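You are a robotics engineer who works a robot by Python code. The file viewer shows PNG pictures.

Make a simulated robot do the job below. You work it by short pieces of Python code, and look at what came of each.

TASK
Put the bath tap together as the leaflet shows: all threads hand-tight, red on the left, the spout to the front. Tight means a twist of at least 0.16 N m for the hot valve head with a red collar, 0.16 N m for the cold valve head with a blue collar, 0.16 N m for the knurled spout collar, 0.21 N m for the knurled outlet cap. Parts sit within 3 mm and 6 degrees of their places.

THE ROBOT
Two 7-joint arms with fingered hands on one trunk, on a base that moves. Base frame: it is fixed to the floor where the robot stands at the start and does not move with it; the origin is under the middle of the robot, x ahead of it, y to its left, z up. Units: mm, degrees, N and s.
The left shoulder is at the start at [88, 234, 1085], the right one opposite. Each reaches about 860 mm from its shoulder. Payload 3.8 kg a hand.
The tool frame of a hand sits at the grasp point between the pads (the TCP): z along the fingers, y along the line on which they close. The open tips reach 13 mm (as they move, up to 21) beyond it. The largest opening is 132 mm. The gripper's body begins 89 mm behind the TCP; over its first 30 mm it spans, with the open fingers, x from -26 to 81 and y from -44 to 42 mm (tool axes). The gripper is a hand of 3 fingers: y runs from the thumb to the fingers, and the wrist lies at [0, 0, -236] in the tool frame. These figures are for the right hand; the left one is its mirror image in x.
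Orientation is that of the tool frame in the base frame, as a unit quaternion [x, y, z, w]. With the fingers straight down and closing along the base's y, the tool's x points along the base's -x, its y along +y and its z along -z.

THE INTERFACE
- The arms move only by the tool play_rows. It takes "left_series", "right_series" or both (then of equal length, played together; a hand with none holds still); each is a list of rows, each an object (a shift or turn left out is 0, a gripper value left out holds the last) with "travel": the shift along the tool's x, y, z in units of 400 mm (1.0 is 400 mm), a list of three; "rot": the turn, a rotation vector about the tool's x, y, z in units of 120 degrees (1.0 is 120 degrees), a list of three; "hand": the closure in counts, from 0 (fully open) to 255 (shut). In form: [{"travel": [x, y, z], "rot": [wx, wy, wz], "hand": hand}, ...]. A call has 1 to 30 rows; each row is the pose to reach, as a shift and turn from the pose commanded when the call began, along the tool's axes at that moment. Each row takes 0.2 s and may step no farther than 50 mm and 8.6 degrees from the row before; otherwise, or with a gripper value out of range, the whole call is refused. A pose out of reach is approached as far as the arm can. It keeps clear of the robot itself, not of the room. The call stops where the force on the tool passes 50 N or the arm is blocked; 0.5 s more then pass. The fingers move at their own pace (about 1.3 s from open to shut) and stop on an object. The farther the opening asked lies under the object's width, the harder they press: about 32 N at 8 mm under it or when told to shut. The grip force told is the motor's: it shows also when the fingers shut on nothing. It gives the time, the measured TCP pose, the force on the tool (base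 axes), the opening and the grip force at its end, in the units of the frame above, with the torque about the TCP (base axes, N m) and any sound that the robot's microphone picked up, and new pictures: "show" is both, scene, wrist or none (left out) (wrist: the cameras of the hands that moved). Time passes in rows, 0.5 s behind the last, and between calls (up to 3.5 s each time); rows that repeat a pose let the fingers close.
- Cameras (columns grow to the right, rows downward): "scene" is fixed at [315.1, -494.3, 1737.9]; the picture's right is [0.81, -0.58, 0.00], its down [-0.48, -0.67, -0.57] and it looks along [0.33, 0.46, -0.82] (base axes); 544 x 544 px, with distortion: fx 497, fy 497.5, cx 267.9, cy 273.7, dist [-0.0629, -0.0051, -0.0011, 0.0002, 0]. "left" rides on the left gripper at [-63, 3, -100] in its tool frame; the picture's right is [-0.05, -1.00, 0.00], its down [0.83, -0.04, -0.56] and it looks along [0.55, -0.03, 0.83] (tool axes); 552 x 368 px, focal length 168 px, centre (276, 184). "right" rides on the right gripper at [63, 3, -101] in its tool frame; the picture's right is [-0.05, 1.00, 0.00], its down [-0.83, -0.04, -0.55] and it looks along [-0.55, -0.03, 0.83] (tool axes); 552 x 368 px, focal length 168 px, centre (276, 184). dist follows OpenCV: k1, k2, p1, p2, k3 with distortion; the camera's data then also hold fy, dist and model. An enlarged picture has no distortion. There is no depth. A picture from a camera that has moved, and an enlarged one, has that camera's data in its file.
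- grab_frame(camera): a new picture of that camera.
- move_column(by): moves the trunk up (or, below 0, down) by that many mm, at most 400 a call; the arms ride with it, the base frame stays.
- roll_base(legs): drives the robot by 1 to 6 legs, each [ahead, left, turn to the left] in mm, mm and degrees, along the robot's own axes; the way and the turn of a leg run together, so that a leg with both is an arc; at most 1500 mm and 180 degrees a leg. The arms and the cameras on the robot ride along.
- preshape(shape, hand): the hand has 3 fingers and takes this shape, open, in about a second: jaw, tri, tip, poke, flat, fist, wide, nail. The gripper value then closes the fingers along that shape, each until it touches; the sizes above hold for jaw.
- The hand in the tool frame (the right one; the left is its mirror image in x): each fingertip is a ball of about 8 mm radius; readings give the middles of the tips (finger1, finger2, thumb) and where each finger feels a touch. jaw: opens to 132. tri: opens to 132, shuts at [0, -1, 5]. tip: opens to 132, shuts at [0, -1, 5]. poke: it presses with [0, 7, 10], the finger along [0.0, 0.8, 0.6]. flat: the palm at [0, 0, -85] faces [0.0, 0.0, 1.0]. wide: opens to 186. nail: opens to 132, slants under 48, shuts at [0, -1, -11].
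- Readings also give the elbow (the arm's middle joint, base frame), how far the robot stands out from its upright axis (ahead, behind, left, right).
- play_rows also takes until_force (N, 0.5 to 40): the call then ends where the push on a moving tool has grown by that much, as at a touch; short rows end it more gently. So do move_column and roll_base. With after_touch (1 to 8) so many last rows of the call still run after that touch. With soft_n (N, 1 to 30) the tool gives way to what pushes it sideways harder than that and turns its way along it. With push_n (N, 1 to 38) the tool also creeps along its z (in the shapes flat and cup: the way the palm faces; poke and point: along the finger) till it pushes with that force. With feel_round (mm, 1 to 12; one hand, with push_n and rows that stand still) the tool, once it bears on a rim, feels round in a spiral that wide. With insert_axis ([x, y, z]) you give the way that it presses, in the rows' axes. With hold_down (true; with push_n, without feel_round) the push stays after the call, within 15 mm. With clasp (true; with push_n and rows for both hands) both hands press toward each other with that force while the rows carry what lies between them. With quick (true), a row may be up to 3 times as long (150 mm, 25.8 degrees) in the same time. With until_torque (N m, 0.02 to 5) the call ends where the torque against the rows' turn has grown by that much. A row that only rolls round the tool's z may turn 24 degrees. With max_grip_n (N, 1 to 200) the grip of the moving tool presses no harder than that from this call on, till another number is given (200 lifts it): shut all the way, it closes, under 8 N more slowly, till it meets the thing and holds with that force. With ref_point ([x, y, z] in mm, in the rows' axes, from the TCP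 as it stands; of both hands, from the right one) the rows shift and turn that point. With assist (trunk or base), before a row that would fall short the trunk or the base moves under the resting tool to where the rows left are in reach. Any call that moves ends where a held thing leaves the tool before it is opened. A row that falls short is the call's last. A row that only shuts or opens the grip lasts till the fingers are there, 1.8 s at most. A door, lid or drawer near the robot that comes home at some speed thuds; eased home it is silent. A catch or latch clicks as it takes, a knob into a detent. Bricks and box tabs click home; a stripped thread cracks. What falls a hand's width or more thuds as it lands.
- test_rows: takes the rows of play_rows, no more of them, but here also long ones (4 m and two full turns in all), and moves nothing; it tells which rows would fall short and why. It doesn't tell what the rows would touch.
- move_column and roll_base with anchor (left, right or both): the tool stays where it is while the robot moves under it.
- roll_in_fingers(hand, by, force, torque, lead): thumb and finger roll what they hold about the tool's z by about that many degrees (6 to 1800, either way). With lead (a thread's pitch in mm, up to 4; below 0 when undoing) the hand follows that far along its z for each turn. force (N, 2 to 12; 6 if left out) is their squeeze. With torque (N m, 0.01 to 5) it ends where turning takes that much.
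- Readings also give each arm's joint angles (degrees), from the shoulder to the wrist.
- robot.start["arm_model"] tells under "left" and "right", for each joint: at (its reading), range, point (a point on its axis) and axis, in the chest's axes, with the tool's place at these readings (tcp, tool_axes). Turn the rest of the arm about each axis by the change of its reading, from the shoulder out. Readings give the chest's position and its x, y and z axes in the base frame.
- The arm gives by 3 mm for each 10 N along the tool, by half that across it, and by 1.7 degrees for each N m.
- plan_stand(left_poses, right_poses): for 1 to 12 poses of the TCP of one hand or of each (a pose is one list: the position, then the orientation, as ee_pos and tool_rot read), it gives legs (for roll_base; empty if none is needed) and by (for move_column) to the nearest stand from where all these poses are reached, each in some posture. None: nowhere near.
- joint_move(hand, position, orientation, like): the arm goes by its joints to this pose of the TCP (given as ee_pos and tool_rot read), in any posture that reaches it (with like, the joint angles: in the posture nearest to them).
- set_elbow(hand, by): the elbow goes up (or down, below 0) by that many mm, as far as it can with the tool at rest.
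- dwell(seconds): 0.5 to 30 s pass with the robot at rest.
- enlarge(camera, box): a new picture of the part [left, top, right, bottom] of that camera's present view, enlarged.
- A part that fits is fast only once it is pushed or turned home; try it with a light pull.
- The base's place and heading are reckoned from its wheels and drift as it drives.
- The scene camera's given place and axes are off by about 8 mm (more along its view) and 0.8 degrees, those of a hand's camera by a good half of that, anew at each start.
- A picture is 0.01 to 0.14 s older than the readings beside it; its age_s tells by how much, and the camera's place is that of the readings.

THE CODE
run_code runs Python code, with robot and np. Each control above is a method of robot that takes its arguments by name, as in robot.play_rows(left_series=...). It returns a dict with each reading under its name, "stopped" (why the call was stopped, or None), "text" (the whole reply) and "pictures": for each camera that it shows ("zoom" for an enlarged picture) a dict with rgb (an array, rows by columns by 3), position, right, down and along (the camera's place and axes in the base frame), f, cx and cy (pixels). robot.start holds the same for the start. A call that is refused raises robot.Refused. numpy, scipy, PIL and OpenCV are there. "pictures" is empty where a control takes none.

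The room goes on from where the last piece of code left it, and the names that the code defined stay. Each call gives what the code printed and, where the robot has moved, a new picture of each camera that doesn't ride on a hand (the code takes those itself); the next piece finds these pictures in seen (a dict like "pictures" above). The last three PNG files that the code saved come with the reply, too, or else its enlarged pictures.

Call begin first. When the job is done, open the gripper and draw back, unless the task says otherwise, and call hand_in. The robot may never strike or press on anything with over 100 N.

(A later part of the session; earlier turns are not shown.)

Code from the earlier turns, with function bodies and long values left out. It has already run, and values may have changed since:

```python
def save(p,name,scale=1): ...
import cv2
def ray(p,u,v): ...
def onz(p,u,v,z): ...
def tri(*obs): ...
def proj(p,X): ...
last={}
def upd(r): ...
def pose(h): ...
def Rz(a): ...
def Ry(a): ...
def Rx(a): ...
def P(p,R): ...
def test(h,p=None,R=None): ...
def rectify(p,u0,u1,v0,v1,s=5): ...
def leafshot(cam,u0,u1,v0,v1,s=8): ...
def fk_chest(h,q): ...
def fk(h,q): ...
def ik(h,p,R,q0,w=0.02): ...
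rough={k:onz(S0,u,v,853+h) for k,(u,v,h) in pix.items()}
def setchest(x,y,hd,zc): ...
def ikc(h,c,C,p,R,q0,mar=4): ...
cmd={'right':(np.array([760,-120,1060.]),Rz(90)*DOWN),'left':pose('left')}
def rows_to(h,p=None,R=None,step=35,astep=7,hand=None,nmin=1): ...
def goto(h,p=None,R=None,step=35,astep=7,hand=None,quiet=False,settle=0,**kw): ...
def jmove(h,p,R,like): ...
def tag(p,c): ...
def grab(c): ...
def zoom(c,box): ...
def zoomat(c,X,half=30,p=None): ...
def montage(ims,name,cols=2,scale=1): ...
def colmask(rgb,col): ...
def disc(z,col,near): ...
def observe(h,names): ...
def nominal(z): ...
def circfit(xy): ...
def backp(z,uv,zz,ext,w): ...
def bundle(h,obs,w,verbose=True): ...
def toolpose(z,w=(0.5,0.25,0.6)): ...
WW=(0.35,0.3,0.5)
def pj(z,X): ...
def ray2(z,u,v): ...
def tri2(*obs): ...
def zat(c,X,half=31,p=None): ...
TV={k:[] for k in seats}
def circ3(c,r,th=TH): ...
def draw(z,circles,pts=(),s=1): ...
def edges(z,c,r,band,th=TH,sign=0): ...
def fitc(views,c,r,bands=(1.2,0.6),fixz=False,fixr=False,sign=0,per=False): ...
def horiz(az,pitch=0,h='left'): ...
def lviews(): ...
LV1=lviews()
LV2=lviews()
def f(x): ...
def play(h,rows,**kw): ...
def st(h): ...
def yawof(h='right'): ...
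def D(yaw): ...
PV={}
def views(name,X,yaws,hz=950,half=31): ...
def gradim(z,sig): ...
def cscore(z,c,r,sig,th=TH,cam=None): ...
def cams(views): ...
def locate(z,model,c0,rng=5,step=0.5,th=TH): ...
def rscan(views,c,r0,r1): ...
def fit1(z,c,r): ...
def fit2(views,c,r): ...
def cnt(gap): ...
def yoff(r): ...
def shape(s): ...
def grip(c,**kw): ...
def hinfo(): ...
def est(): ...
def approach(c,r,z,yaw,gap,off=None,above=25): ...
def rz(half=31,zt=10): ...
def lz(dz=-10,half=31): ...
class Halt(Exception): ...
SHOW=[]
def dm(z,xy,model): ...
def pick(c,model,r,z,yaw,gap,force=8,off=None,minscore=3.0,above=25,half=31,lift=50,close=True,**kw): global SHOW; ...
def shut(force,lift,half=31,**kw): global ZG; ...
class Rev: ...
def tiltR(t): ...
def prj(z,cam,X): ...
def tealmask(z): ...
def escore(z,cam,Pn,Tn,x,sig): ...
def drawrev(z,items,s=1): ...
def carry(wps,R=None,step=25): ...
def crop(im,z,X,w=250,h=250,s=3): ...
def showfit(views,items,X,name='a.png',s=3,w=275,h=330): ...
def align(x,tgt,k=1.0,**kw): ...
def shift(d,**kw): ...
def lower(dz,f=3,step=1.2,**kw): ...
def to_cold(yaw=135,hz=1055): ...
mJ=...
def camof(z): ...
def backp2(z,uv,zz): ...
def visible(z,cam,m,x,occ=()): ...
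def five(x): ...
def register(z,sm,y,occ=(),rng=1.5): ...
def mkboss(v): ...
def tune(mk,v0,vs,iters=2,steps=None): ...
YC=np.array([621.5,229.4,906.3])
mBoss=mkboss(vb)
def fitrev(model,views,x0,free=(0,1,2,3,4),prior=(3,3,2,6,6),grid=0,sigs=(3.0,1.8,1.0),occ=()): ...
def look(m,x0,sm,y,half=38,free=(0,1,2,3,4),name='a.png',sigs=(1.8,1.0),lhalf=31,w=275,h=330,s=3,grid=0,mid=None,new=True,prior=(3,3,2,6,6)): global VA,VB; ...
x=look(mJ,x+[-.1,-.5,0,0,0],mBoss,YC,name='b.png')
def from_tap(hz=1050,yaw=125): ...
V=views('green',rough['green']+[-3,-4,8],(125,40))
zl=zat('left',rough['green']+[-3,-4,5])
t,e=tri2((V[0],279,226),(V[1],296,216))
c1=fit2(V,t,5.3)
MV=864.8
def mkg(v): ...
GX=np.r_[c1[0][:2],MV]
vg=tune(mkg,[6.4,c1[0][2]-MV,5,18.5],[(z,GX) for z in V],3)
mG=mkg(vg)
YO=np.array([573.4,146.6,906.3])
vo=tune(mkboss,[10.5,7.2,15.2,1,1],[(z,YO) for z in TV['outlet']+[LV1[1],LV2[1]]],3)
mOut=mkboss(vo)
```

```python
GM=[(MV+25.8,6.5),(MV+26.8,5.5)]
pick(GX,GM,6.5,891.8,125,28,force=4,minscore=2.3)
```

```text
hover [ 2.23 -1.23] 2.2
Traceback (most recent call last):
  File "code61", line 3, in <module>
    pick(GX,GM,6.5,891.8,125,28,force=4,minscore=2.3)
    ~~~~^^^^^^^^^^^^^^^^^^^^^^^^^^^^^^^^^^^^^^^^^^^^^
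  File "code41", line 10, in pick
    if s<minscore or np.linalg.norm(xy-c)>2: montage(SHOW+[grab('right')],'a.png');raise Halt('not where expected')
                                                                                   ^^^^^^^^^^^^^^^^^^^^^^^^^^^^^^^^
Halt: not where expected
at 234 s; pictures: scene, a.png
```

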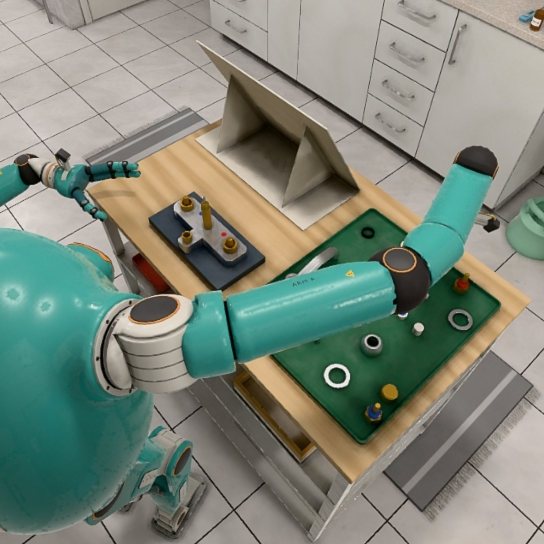

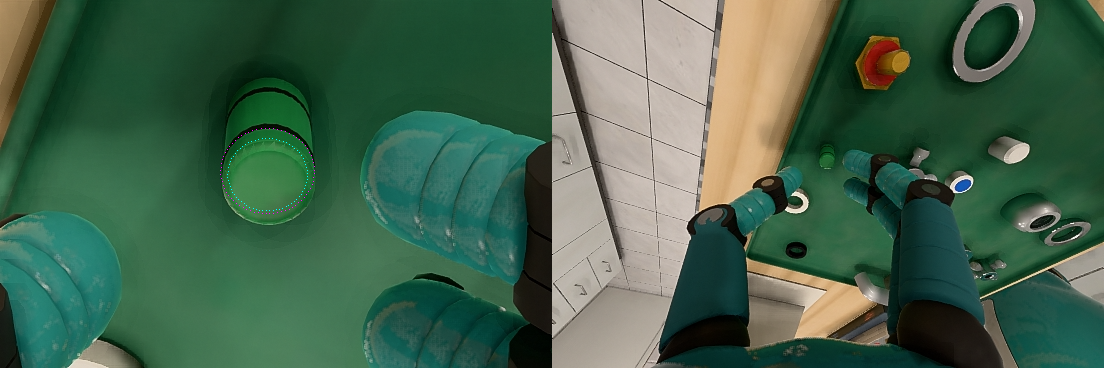

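```python
def loc1(z,m,c,rng=2.5):
    x,s=fitrev(m,[z],[c[0],c[1],MV if len(c)<3 else c[2]],free=(0,1),grid=rng,sigs=(1.5,1.0));return x,s[0]
def pick(c,m,r,z,yaw,gap,force=8,off=None,minscore=2.2,above=25,half=31,lift=50,close=True,**kw):
    global SHOW
    c=np.array([c[0],c[1],MV]);SHOW=[];ctr=[0,0,m.o[-1,0]*0.7]
    p,R=approach(c,r,z,yaw,gap,off,above)
    zz=zat('right',c+ctr,half);x,s=loc1(zz,m,c);SHOW.append(drawrev(zz,[(m,x)]));d=x[:2]-c[:2];print(' hover',d,s)
    if s<minscore or np.linalg.norm(d)>2: montage(SHOW+[grab('right')],'a.png');raise Halt('not where expected')
    p[:2]+=0.5*d;c[:2]+=0.5*d
    rr=goto('right',p,R,step=8,settle=2,until_force=4,quiet=True)
    zz=zat('right',c+ctr,half);x,s=loc1(zz,m,c);SHOW.append(drawrev(zz,[(m,x)]));d=x[:2]-c[:2];print(' down',d,s,'in tool',R.inv().apply(x[:3]-toolpose(zz,WW)[0]))
    if rr['stopped'] or s<minscore-0.4 or np.linalg.norm(d)>1.8: montage(SHOW+[grab('right')],'a.png');raise Halt('not where expected (down)')
    if not close: montage(SHOW,'a.png');return
    shut(force,lift,half,**kw)
pick(GX,mG,6.5,891.8,125,28,force=4)
```

```text
hover [0.67 0.11] 3.1
 down [0.18 0.09] 3.1 in tool [ 0.34  2.97 27.38]
right p [ 970.5 -197.7  892.6] ypr [124.97   0.     0.  ] F [-0.4, -0.4, 0.4] T [0.0, 0.02, 0.0] gap 3.7 gf 4.3 q [ 82  73 -68  48 -85  85 -12] 
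  tips [[11.6, 10.3, 4.5], [-11.8, 9.8, 4.7], [-0.3, -10.1, 3.8]] touch ['right_touch: [[5.5, 6.1, 5.3], [-6.4, 6.3, 4.5], [-0.2, -3.1, 3.5]]'] gap 3.7 gf 4.3
  tips [[12.3, 9.1, 5.0], [-11.8, 9.8, 4.7], [-0.3, -10.1, 3.8]] touch ['right_touch: [[5.6, 6.8, 4.8], [-5.6, 7.1, 5.1], [-1.5, -2.5, 4.0]]'] gap 2.7 gf 4.0
at 240 s; pictures: scene, a.png
```

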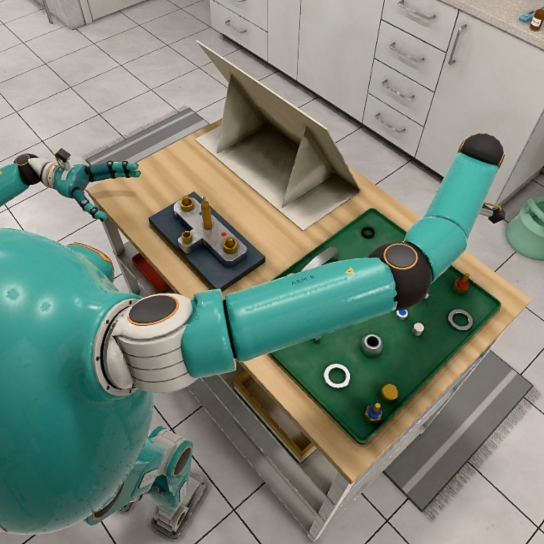

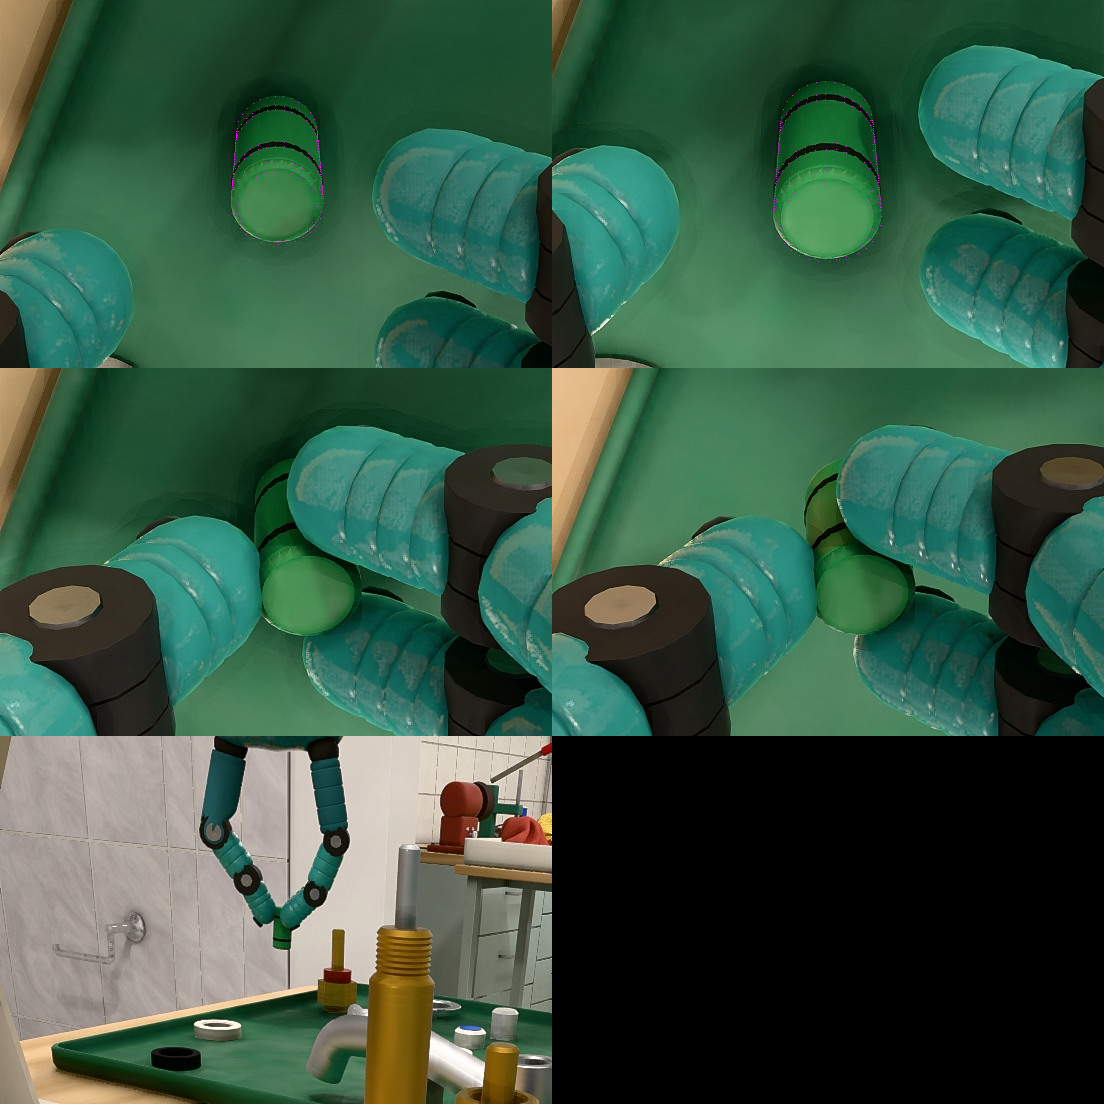

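```python
def to_seat(Y,yaw,z,hz=1055,off=3):
    p=cmd['right'][0];R=D(yaw);t=np.r_[Y[:2],0]-R.apply([0,off,0]);t[2]=0
    carry([[p[0],p[1],max(p[2],985)]])
    carry([[700,-40,hz-20]]+([[640,70,hz]] if Y[1]>100 else [])+[t+[0,0,hz]],R)
    goto('right',t+[0,0,z],R,step=20,settle=2,until_force=5);hinfo()
def intool(v): 
    p,R=est();return np.r_[p+R.apply(v),0,0]
to_seat(YO,160,957,off=3.3)
x=look(mG,intool([0,3.3,27.3]),mOut,YO,sigs=(3,1.8,1))
```

```text
right p [577.2 150.5 956.4] ypr [159.96  -0.23   0.04] F [0.2, -0.6, -0.3] T [-0.01, -0.05, 0.0] gap 2.8 gf 4.5 q [103  48 -70 116 -84  91  50] 
  tips [[12.3, 9.1, 5.0], [-11.8, 9.8, 4.7], [-0.3, -10.1, 3.8]] touch ['right_touch: [[5.9, 5.7, 4.9], [-6.5, 5.9, 5.4], [0.1, -3.6, 3.5]]'] gap 2.8 gf 4.5
part [574.67 147.3  928.8    1.64  -0.11] [3.1, 3.4] in tool [-0.28  2.33 27.84] | reg [(array([-0.57,  0.57]), np.float64(3.3)), (array([-0.31,  0.09]), np.float64(3.3))] | d [ 1.27  0.7  22.5 ]
at 251 s; pictures: scene, a.png
```

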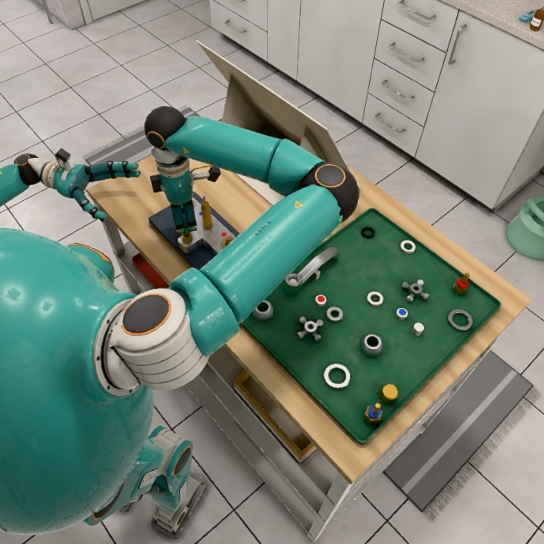

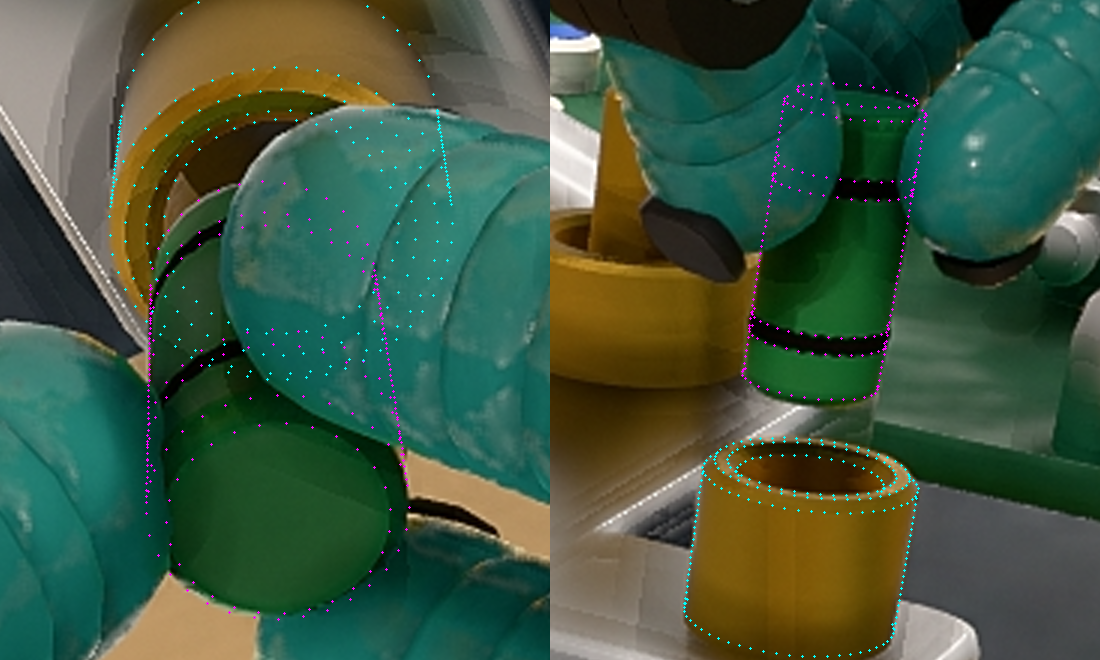

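```python
def servo(m,x,sm,Y,h,tol=0.45,n=6,tilt=0.8,**kw):
    t=np.r_[Y[:2],Y[2]+h]
    for i in range(n):
        k=tilt if np.linalg.norm(x[3:5])>1.2 and i<2 else 0
        g=1.0 if i==0 else 0.75
        tt=x[:3]+g*(t-x[:3])
        r=align(x,tt,k,until_force=3.5)
        if r['stopped']: raise Halt('touch while aligning')
        x=look(m,np.r_[tt,(1-k)*x[3:5]],sm,Y,**kw)
        if np.linalg.norm(x[:2]-Y[:2])<tol: return x
    return x
x=servo(mG,x,mOut,YO,15.2+2.5,name='b.png')
z0=cmd['right'][0][2]
lower(19.5,3.5)
montage([rz(36,15),lz(-15)],'a.png',2)
```

```text
part [573.86 146.6  923.48  -0.12  -0.1 ] [2.9, 3.6] in tool [-0.31  2.52 27.85] | reg [(array([0.12, 1.49]), np.float64(3.2)), (array([-0.27,  0.08]), np.float64(2.9))] | d [ 0.46 -0.   17.18]
part [572.62 146.46 923.59  -0.19  -0.17] [3.0, 3.7] in tool [-0.2   2.55 27.83] | reg [(array([-0.45,  0.64]), np.float64(3.6)), (array([-0.31,  0.07]), np.float64(2.8))] | d [-0.78 -0.14 17.29]
part [573.73 146.89 923.58   0.06   0.22] [2.8, 3.4] in tool [-0.59  2.46 28.3 ] | reg [(array([-0.52,  0.92]), np.float64(3.2)), (array([-0.26,  0.11]), np.float64(2.8))] | d [ 0.33  0.29 17.28]
right p [573.8 150.6 936.9] ypr [159.83   0.2    1.13] F [-0.2, -0.2, 0.3] T [-0.02, 0.01, -0.01] gap 3.6 gf 4.2 q [101  46 -72 115 -86  90  50] stopped in row 17 (right hand): the force on the tool changed by as much as was asked; the commanded pose now 
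 went down 15.8
  tips [[12.3, 9.1, 5.0], [-12.0, 8.5, 5.5], [-0.3, -10.1, 3.8]] touch ['right_touch: [[6.3, 5.9, 4.5], [-5.8, 6.0, 6.3], [0.7, -2.8, 3.8]]'] gap 3.6 gf 4.2
at 258 s; pictures: scene, b.png, a.png
```

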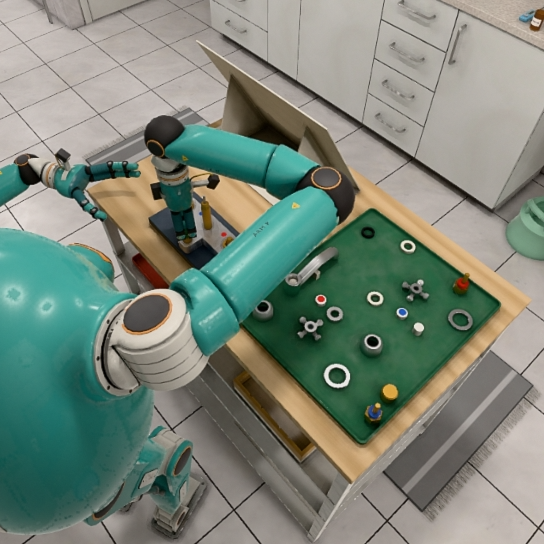

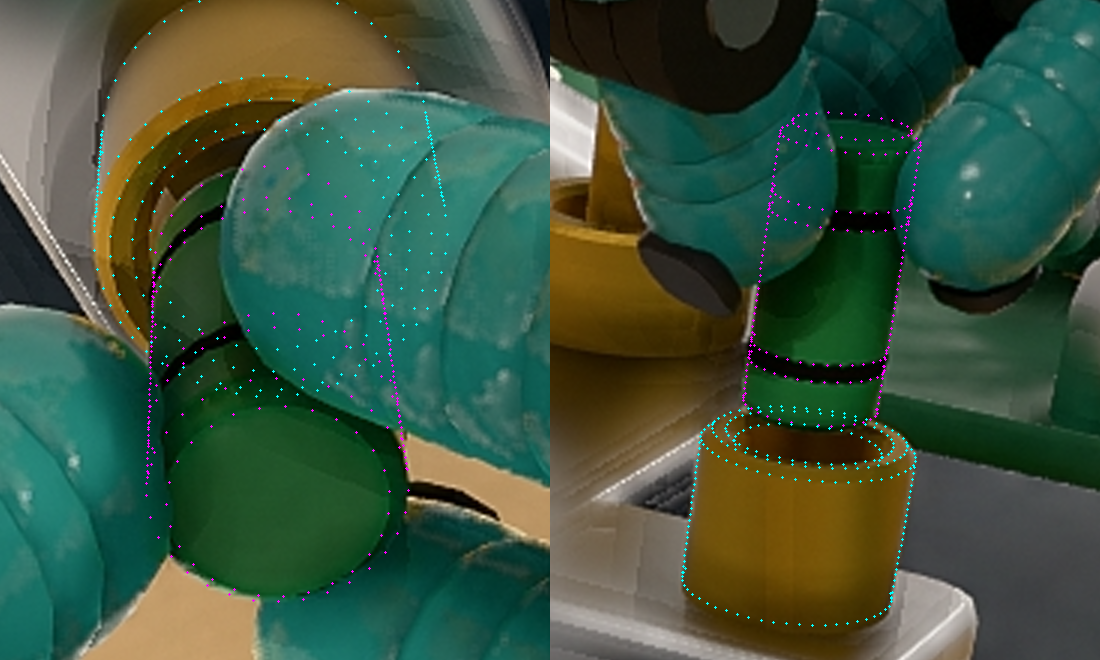

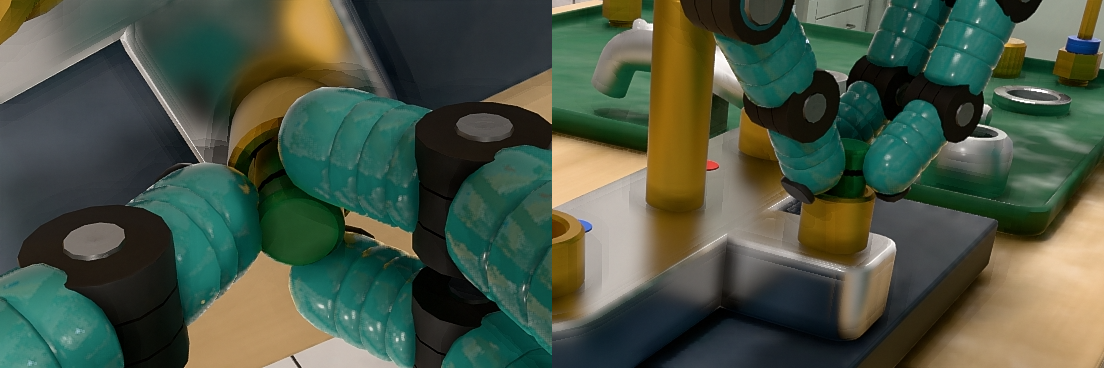

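```python
grip(cnt(26));shift([0,0,30]);goto('right',R=D(160),quiet=True,settle=2)
x=look(mG,np.r_[YO+[0,0,0.5],0,0],mOut,YO,mid=YO+[0,0,18],sigs=(3,1.8,1))
```

```text
part [572.23 146.63 906.61   2.03   3.42] [3.2, 2.3] in tool [-1.08  3.23 58.93] | reg [(array([-0.52,  0.94]), np.float64(3.6)), (array([-0.25,  0.05]), np.float64(3.0))] | d [-1.17  0.03  0.31]
at 261 s; pictures: scene, a.png
```

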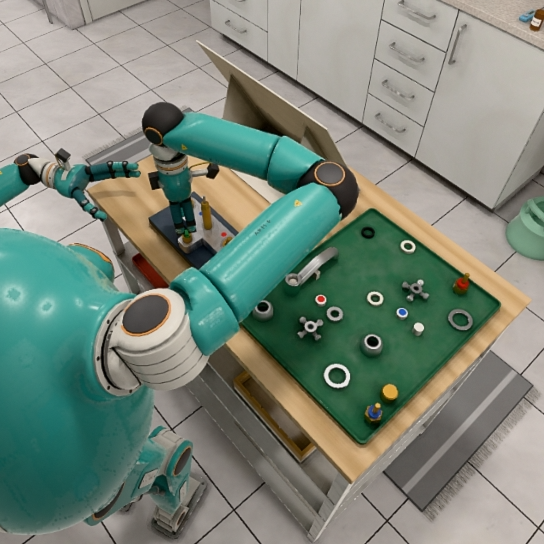

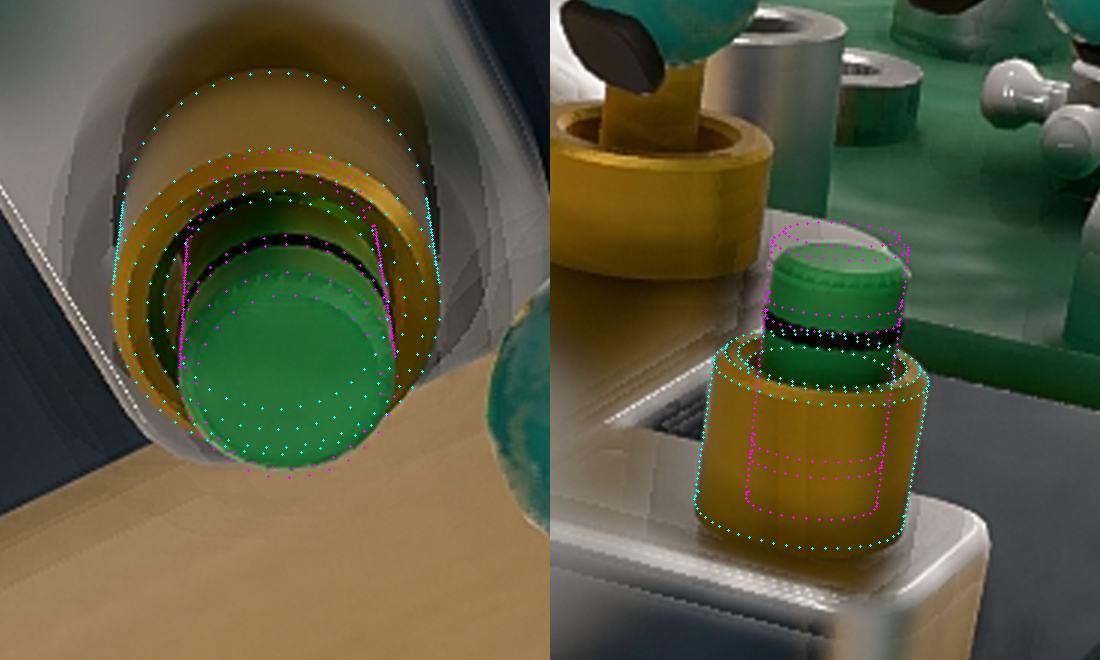

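```python
grip(255,max_grip_n=15)
R=D(160)
goto('right',np.r_[YO[:2],952]+R.apply([0,5,0]),R,quiet=True,settle=2)
a=lz(-15)
lower(14,8,step=1.0)
b=lz(-15)
print(last['text'].split('\n')[-3:])
shift([0,0,25]);c=zat('left',YO+[0,0,18])
montage([a,b,VB,c],'a.png',2)
```

```text
right p [573.4 142.8 946.5] ypr [160.08   0.32  -0.17] F [-0.6, 0.1, 0.9] T [-0.04, -0.01, -0.02] gap 0.1 gf 15.0 q [101  48 -71 118 -86  90  52] stopped in row 12 (right hand): the force on the tool changed by as much as was asked; the commanded pose now 
 went down 5.5
  tips [[12.0, 3.9, 3.7], [-12.2, 2.9, 5.0], [-0.2, -2.0, 3.2]] touch [] gap 0.1 gf 15.0
['chest axes: [[0.831, 0.477, -0.2863], [-0.4978, 0.8673, 0.0], [0.2483, 0.1425, 0.9582]]', 'stops so far: 1', "stopped in row 12 (right hand): the force on the tool changed by as much as was asked; the commanded pose now lies on the row's line, as far along as the tool got"]
at 272 s; pictures: scene, a.png
```

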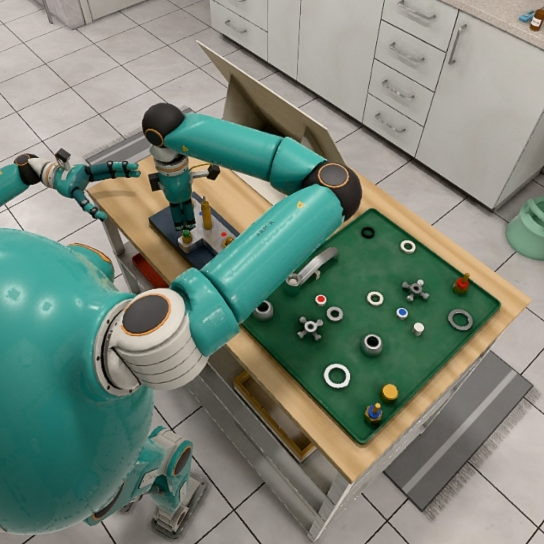

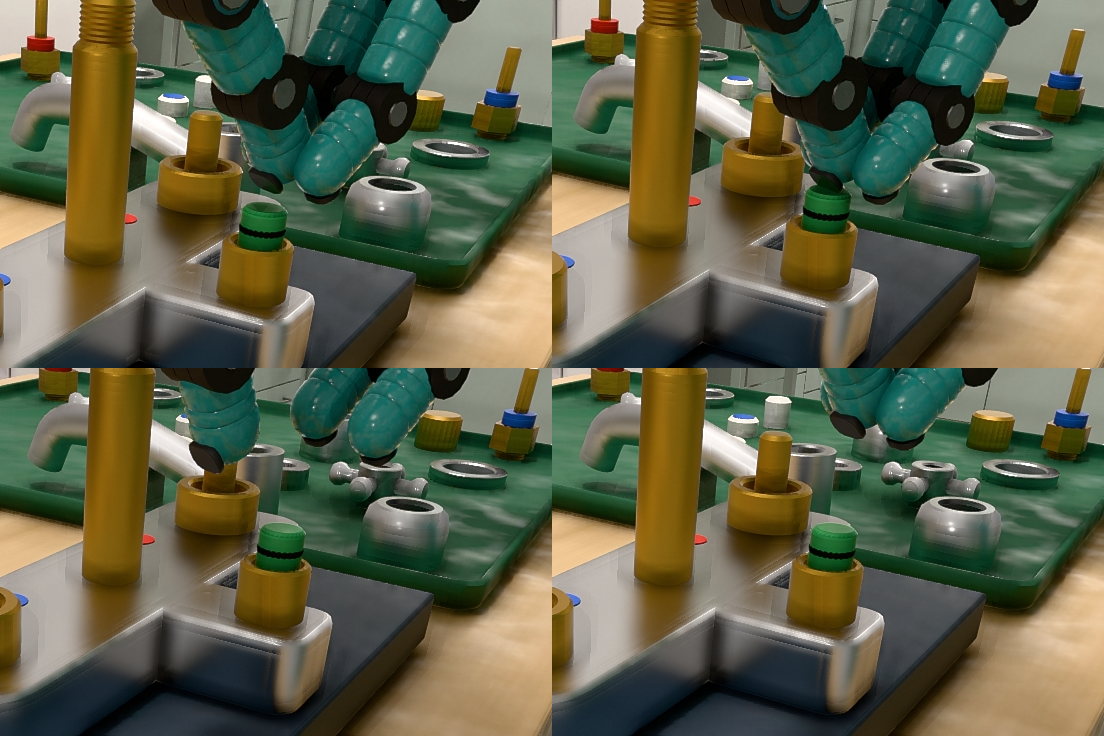

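```python
from_tap();grip(0)
carry([[720,-200,965]],D(110));st('right')
test('right',[639,-272,880],D(110));test('right',[690,-356,880],D(110))
V=views('ringA',rough['ringA']+[0,0,8],(120,40),hz=960);st('right');print(last['right_elbow'])
V2=views('outcap',rough['outcap']+[0,0,5],(40,120),hz=960);st('right')
montage(V+V2,'a.png',2)
```

```text
right p [ 719.  -199.5  965.7] ypr [110.2   -0.16  -0.03] F [1.0, -0.8, 0.4] T [0.0, 0.01, 0.02] gap 131.1 gf 0.0 q [ 79 115 -67 124 -74  77  38] 
every row is in reach
right fingertips at the last pose, as now bent (base frame): [[573.0, -309.0, 876.0], [565.0, -287.0, 876.0], [709.0, -247.0, 877.0]]
every row is in reach
right fingertips at the last pose, as now bent (base frame): [[625.0, -393.0, 876.0], [616.0, -371.0, 876.0], [760.0, -331.0, 877.0]]
right p [ 637.  -273.2  961. ] ypr [39.99  0.32  0.12] F [0.1, -0.1, 0.1] T [0.02, -0.05, -0.01] gap 131.1 gf 0.2 q [ 74 138 -73 138 -70  65  97] 
[428.8, -452.7, 1311.5]
right p [ 691.8 -356.4  960.3] ypr [120.16   0.21   0.14] F [-0.6, 0.2, 0.2] T [0.0, 0.0, 0.04] gap 131.1 gf 0.0 q [ 82 138 -86 120 -70  69  -2]
at 291 s; pictures: scene, a.png
```

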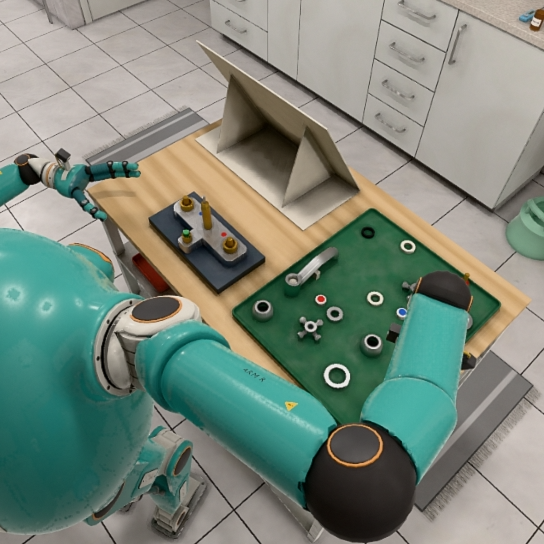

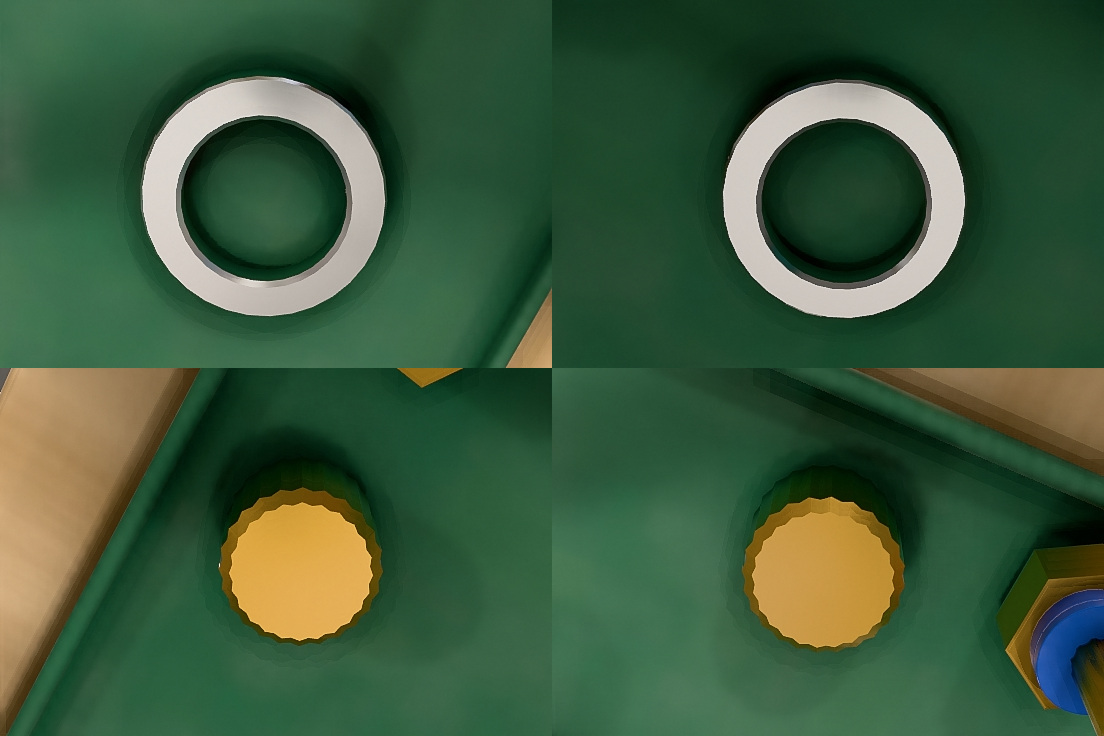

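```python
t,e=tri2((V[0],264,200),(V[1],292,203));print(t,e)
c1=fit2(V,t,17);print(c1, rscan(V,c1[0],14,26))
def mkring(v):
    ro,ri,H,c1,c2=v
    return Rev([(0,ro-c1),(c1,ro),(H-c1,ro),(H,ro-c1)],[(0,ri+c2),(c2,ri),(H-c2,ri),(H,ri+c2)],circles=[(c1,ro),(H-c1,ro),(H,ro-c1),(H,ri+c2),(H-c2,ri)])
t2,e=tri2((V2[0],301,203),(V2[1],271,212));print(t2,e)
c2=fit2(V2,t2,13);print(c2, rscan(V2,c2[0],10,17))
RA=np.r_[c1[0][:2],MV];OC=np.r_[c2[0][:2],MV]
zl=zat('left',RA);zl2=zat('left',OC)
montage([draw(z,[c1[:2]]) for z in V]+[draw(z,[c2[:2]]) for z in V2]+[zl,zl2],'a.png',2)
```

```text
[ 639.48 -268.52  870.12] [0.13, 0.13]
(array([ 639.69, -268.64,  871.91]), 16.76, [0.35, 0.35], [5.5, 6.7]) [(14.6, 1.43), (14.8, 1.43), (16.1, 4.92), (16.9, 3.6), (23.8, 5.82)]
[ 690.73 -351.45  884.84] [0.16, 0.16]
(array([ 690.8 , -351.55,  886.27]), 12.82, [0.19, 0.19], [4.8, 3.9]) [(12.8, 3.93), (14.2, 1.82), (14.4, 1.82), (15.1, 1.94)]
at 291 s; pictures: a.png
```

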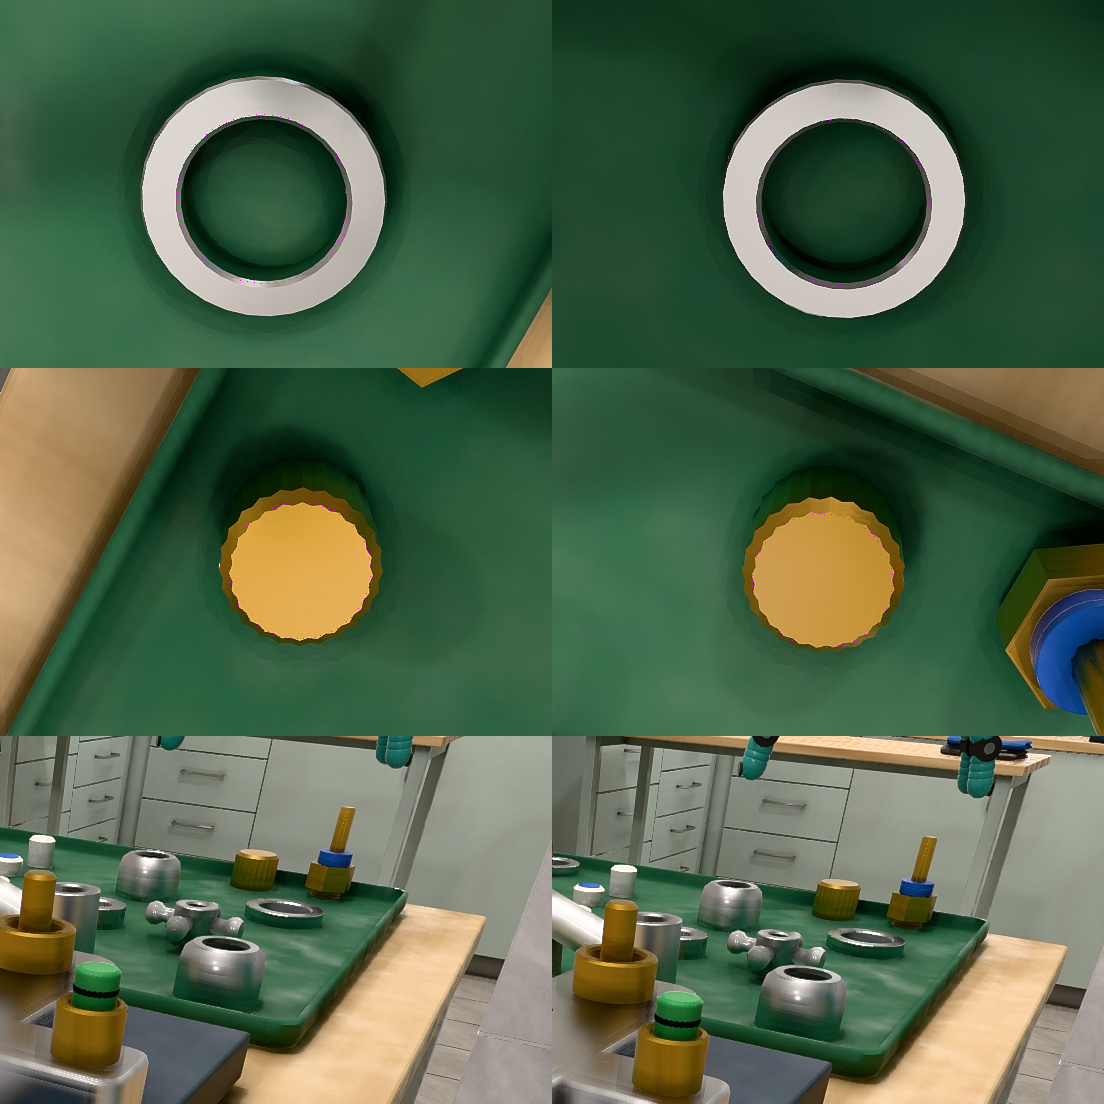

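```python
carry([[700,-200,1000],[660,-20,1060],[600,250,1060],[600,255,1020]],D(134))
ims=[]
def side():
    z=zat('left',cmd['right'][0]+[0,0,3],36); p,R=est(); im=z['rgb'].copy()
    for yy in range(-50,51,10):
        for zz in range(-20,21,10):
            u,v=pj(z,p+R.apply([0,yy,zz]))[0]; cv2.circle(im,(int(round(u)),int(round(v))),2 if yy==0 and zz==0 else 1,(255,0,255),-1)
    return im
for sh in('tip','nail'):
    shape(sh)
    for c in(150,170,205):
        grip(c);print(sh,c,last['right_finger_gap'],last['right_fingertips']);ims.append(side())
montage([ims[i] for i in(0,3,1,4,2,5)],'a.png',2,1.4)
```

```text
tip 150 50.8 [[11.7, 33.2, 4.0], [-11.5, 32.0, 5.2], [-0.1, -34.3, 3.6]]
tip 170 42.8 [[11.5, 28.2, 4.9], [-12.0, 28.6, 5.4], [0.4, -29.5, 3.4]]
tip 205 25.8 [[11.3, 18.8, 4.6], [-11.4, 19.4, 5.1], [-0.2, -20.0, 3.3]]
nail 150 54.6 [[11.8, 34.0, -7.3], [-12.1, 33.7, -7.6], [0.5, -35.6, -5.9]]
nail 170 42.0 [[11.7, 30.4, -11.5], [-12.0, 30.1, -11.1], [-0.4, -30.5, -11.7]]
nail 205 25.3 [[11.8, 20.2, -9.8], [-12.0, 19.7, -11.2], [-0.2, -21.1, -12.7]]
at 309 s; pictures: scene, a.png
```

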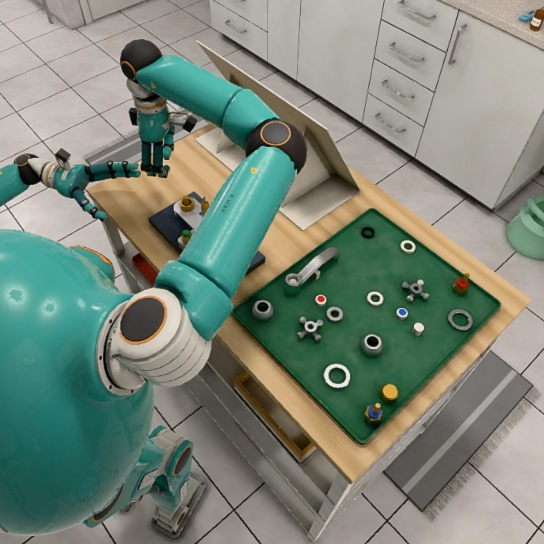

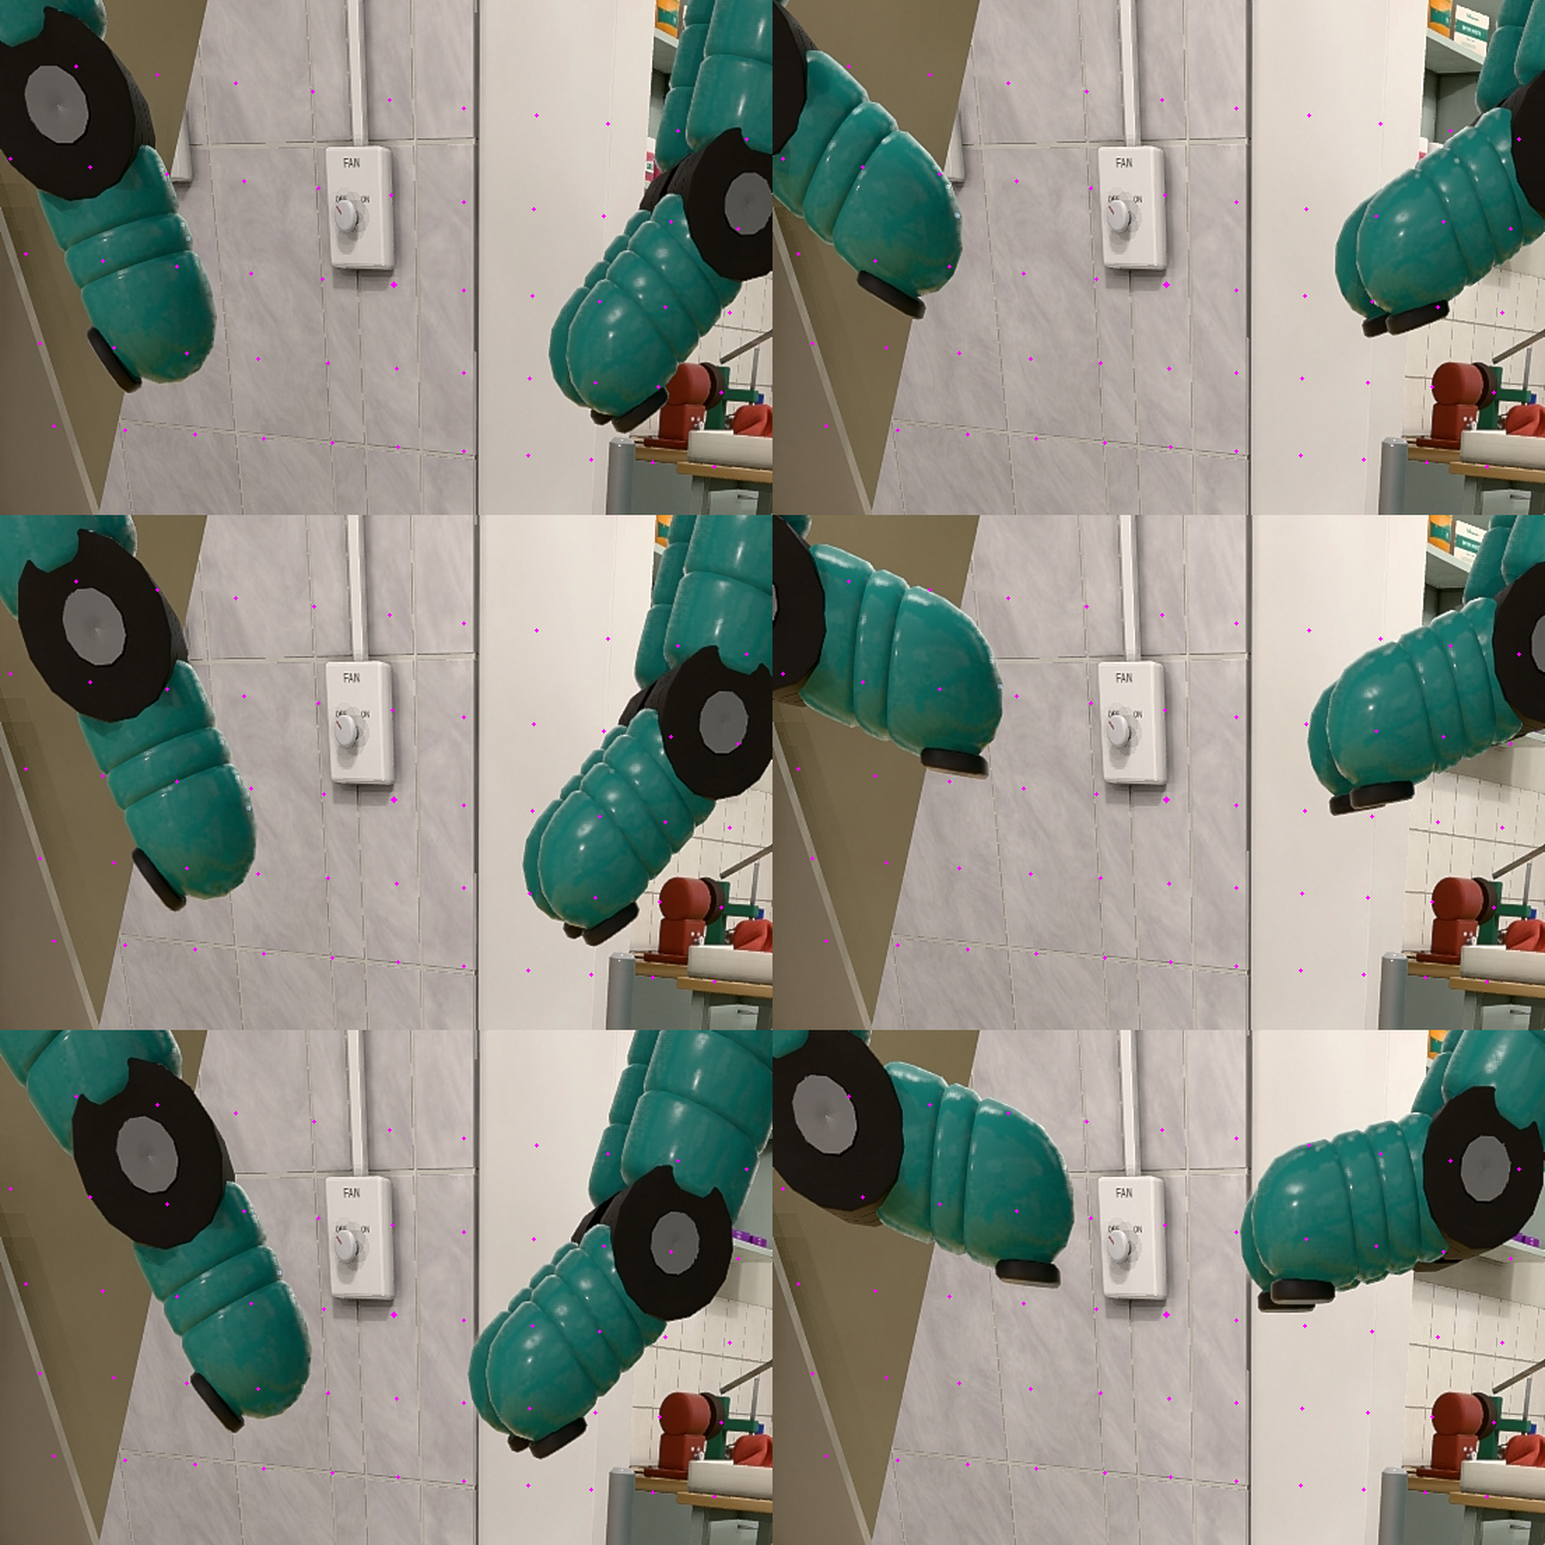

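```python
mRing=mkring([24,16.1,7,0.7,0.8])
vr=tune(mkring,[24.2,16.1,7,0.7,0.8],[(z,RA) for z in PV['ringA']],2);mRing=mkring(vr)
grip(152)
carry([[600,250,1060],[660,-20,1060],[690,-200,990],[640,-268,950]],D(140))
def npick_down(c,m,r,yaw,count,half=40,minscore=2.2,zt=None):
    global SHOW
    shape('nail');grip(count)
    c=np.array([c[0],c[1],MV]);SHOW=[];ctr=[0,0,m.o[-1,0]*0.7];R=D(yaw)
    p=c-R.apply([0,yoff(r),0])
    goto('right',p+[0,0,45],R,quiet=True);goto('right',p+[0,0,20],R,quiet=True,step=10,settle=2,until_force=4)
    for i in range(3):
        zz=zat('right',c+ctr,half);x,s=loc1(zz,m,c);d=R.inv().apply(x[:3]-toolpose(zz,WW)[0]);print(' hover',x[:2]-c[:2],s,'in tool',d)
        if s<minscore or np.linalg.norm(x[:2]-c[:2])>2: montage([drawrev(zz,[(m,x)]),grab('right')],'a.png');raise Halt('not where expected')
        e=np.array([d[0],d[1]-yoff(r),0])
        if np.linalg.norm(e)<0.6: break
        shift(0.7*R.apply(e))
    SHOW.append(drawrev(zz,[(m,x)]))
    lower(24,3,step=1.5)
    zz=zat('right',c+ctr,half);x,s=loc1(zz,m,c);print(' down',x[:2]-c[:2],s,'in tool',R.inv().apply(x[:3]-toolpose(zz,WW)[0]));SHOW.append(drawrev(zz,[(m,x)]))
    montage(SHOW+[lz(5)],'a.png')
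npick_down(RA,mRing,24,140,152)
```

```text
[24.1 16.3  7.   0.6  0.9] 5.180131605219458
[24.  16.2  7.   0.5  1. ] 5.475651644682784
 hover [0.35 0.79] 4.7 in tool [-0.43  0.83 20.69]
right p [ 640.5 -266.7  867.1] ypr [140.23  -0.07   0.15] F [0.6, 0.1, 1.9] T [-0.01, -0.02, 0.01] gap 52.7 gf 0.0 q [ 75 128 -90 138 -89  54   7] stopped in row 15 (right hand): the force on the tool changed by as much as was asked; the commanded pose now 
 went down 17.8
  tips [[11.1, 35.0, -7.0], [-12.3, 34.7, -6.8], [-0.4, -35.9, -8.0]] touch ['right_touch: [-, -, [1.7, -31.3, 1.5]]'] gap 52.7 gf 0.0
 down [-0.41  1.06] 4.1 in tool [-0.34  1.34  2.05]
at 323 s; pictures: scene, a.png
```

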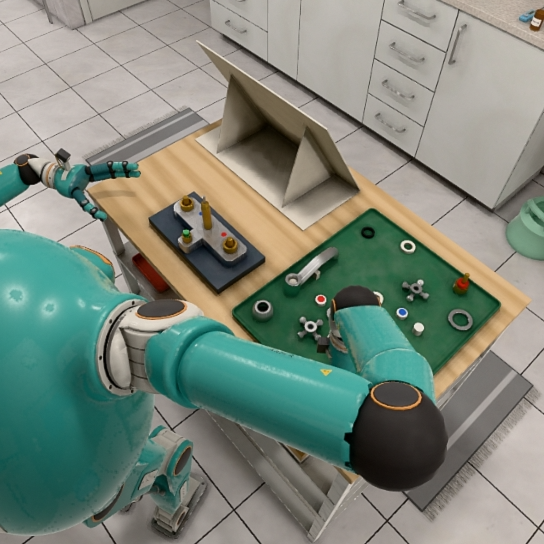

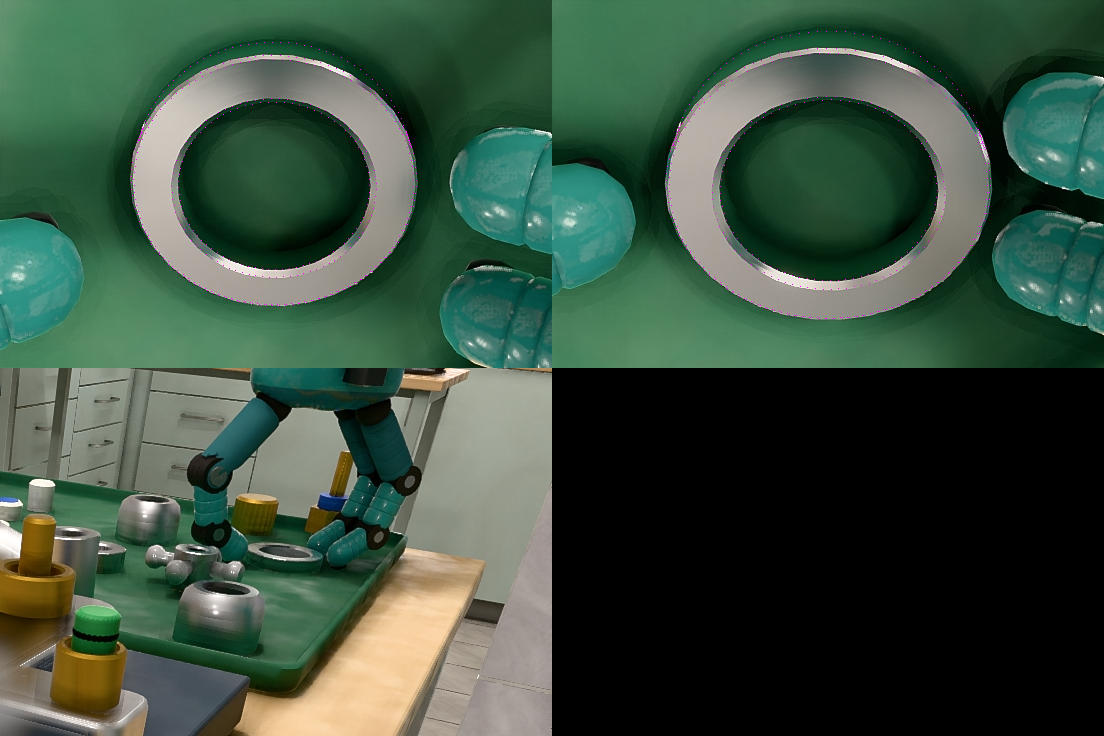

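```python
grip(161);hinfo()
lower(5,2.5,step=0.7)
SHOW=[]
shut(6,16,40,push_n=3)
```

```text
tips [[11.1, 30.0, -9.2], [-12.4, 31.2, -9.0], [0.1, -30.9, -9.6]] touch [] gap 50.7 gf 0.0
right p [ 640.5 -266.7  866.9] ypr [140.23  -0.03   0.25] F [-0.3, 0.5, 0.1] T [-0.03, 0.0, -0.01] gap 49.3 gf 0.1 q [ 75 128 -90 138 -89  54   7] stopped in row 1 (right hand): the held thing left the tool; the commanded pose is now the measured one
 went down 0.2
  tips [[11.9, 32.5, -10.5], [-11.5, 32.4, -10.0], [0.7, -32.6, -11.0]] touch [] gap 49.3 gf 0.1
right p [ 640.8 -266.3  867.2] ypr [140.23  -0.07   0.15] F [0.3, -0.1, 2.4] T [0.01, -0.01, 0.02] gap 39.0 gf 5.8 q [ 75 128 -90 138 -89  54   7] 
  tips [[12.3, 28.3, -11.1], [-11.6, 27.8, -10.9], [0.1, -28.8, -12.6]] touch ['right_touch: [[6.6, 23.2, -2.2], [-8.5, 22.6, -5.8], [-3.2, -23.3, -4.9]]'] gap 39.0 gf 5.8
  tips [[12.3, 28.3, -11.1], [-11.6, 27.8, -10.9], [0.1, -28.8, -12.6]] touch ['right_touch: [[6.8, 22.7, -2.4], [-7.6, 22.9, -4.0], [-4.0, -23.1, -4.0]]'] gap 38.8 gf 5.8
at 327 s; pictures: scene, a.png
```

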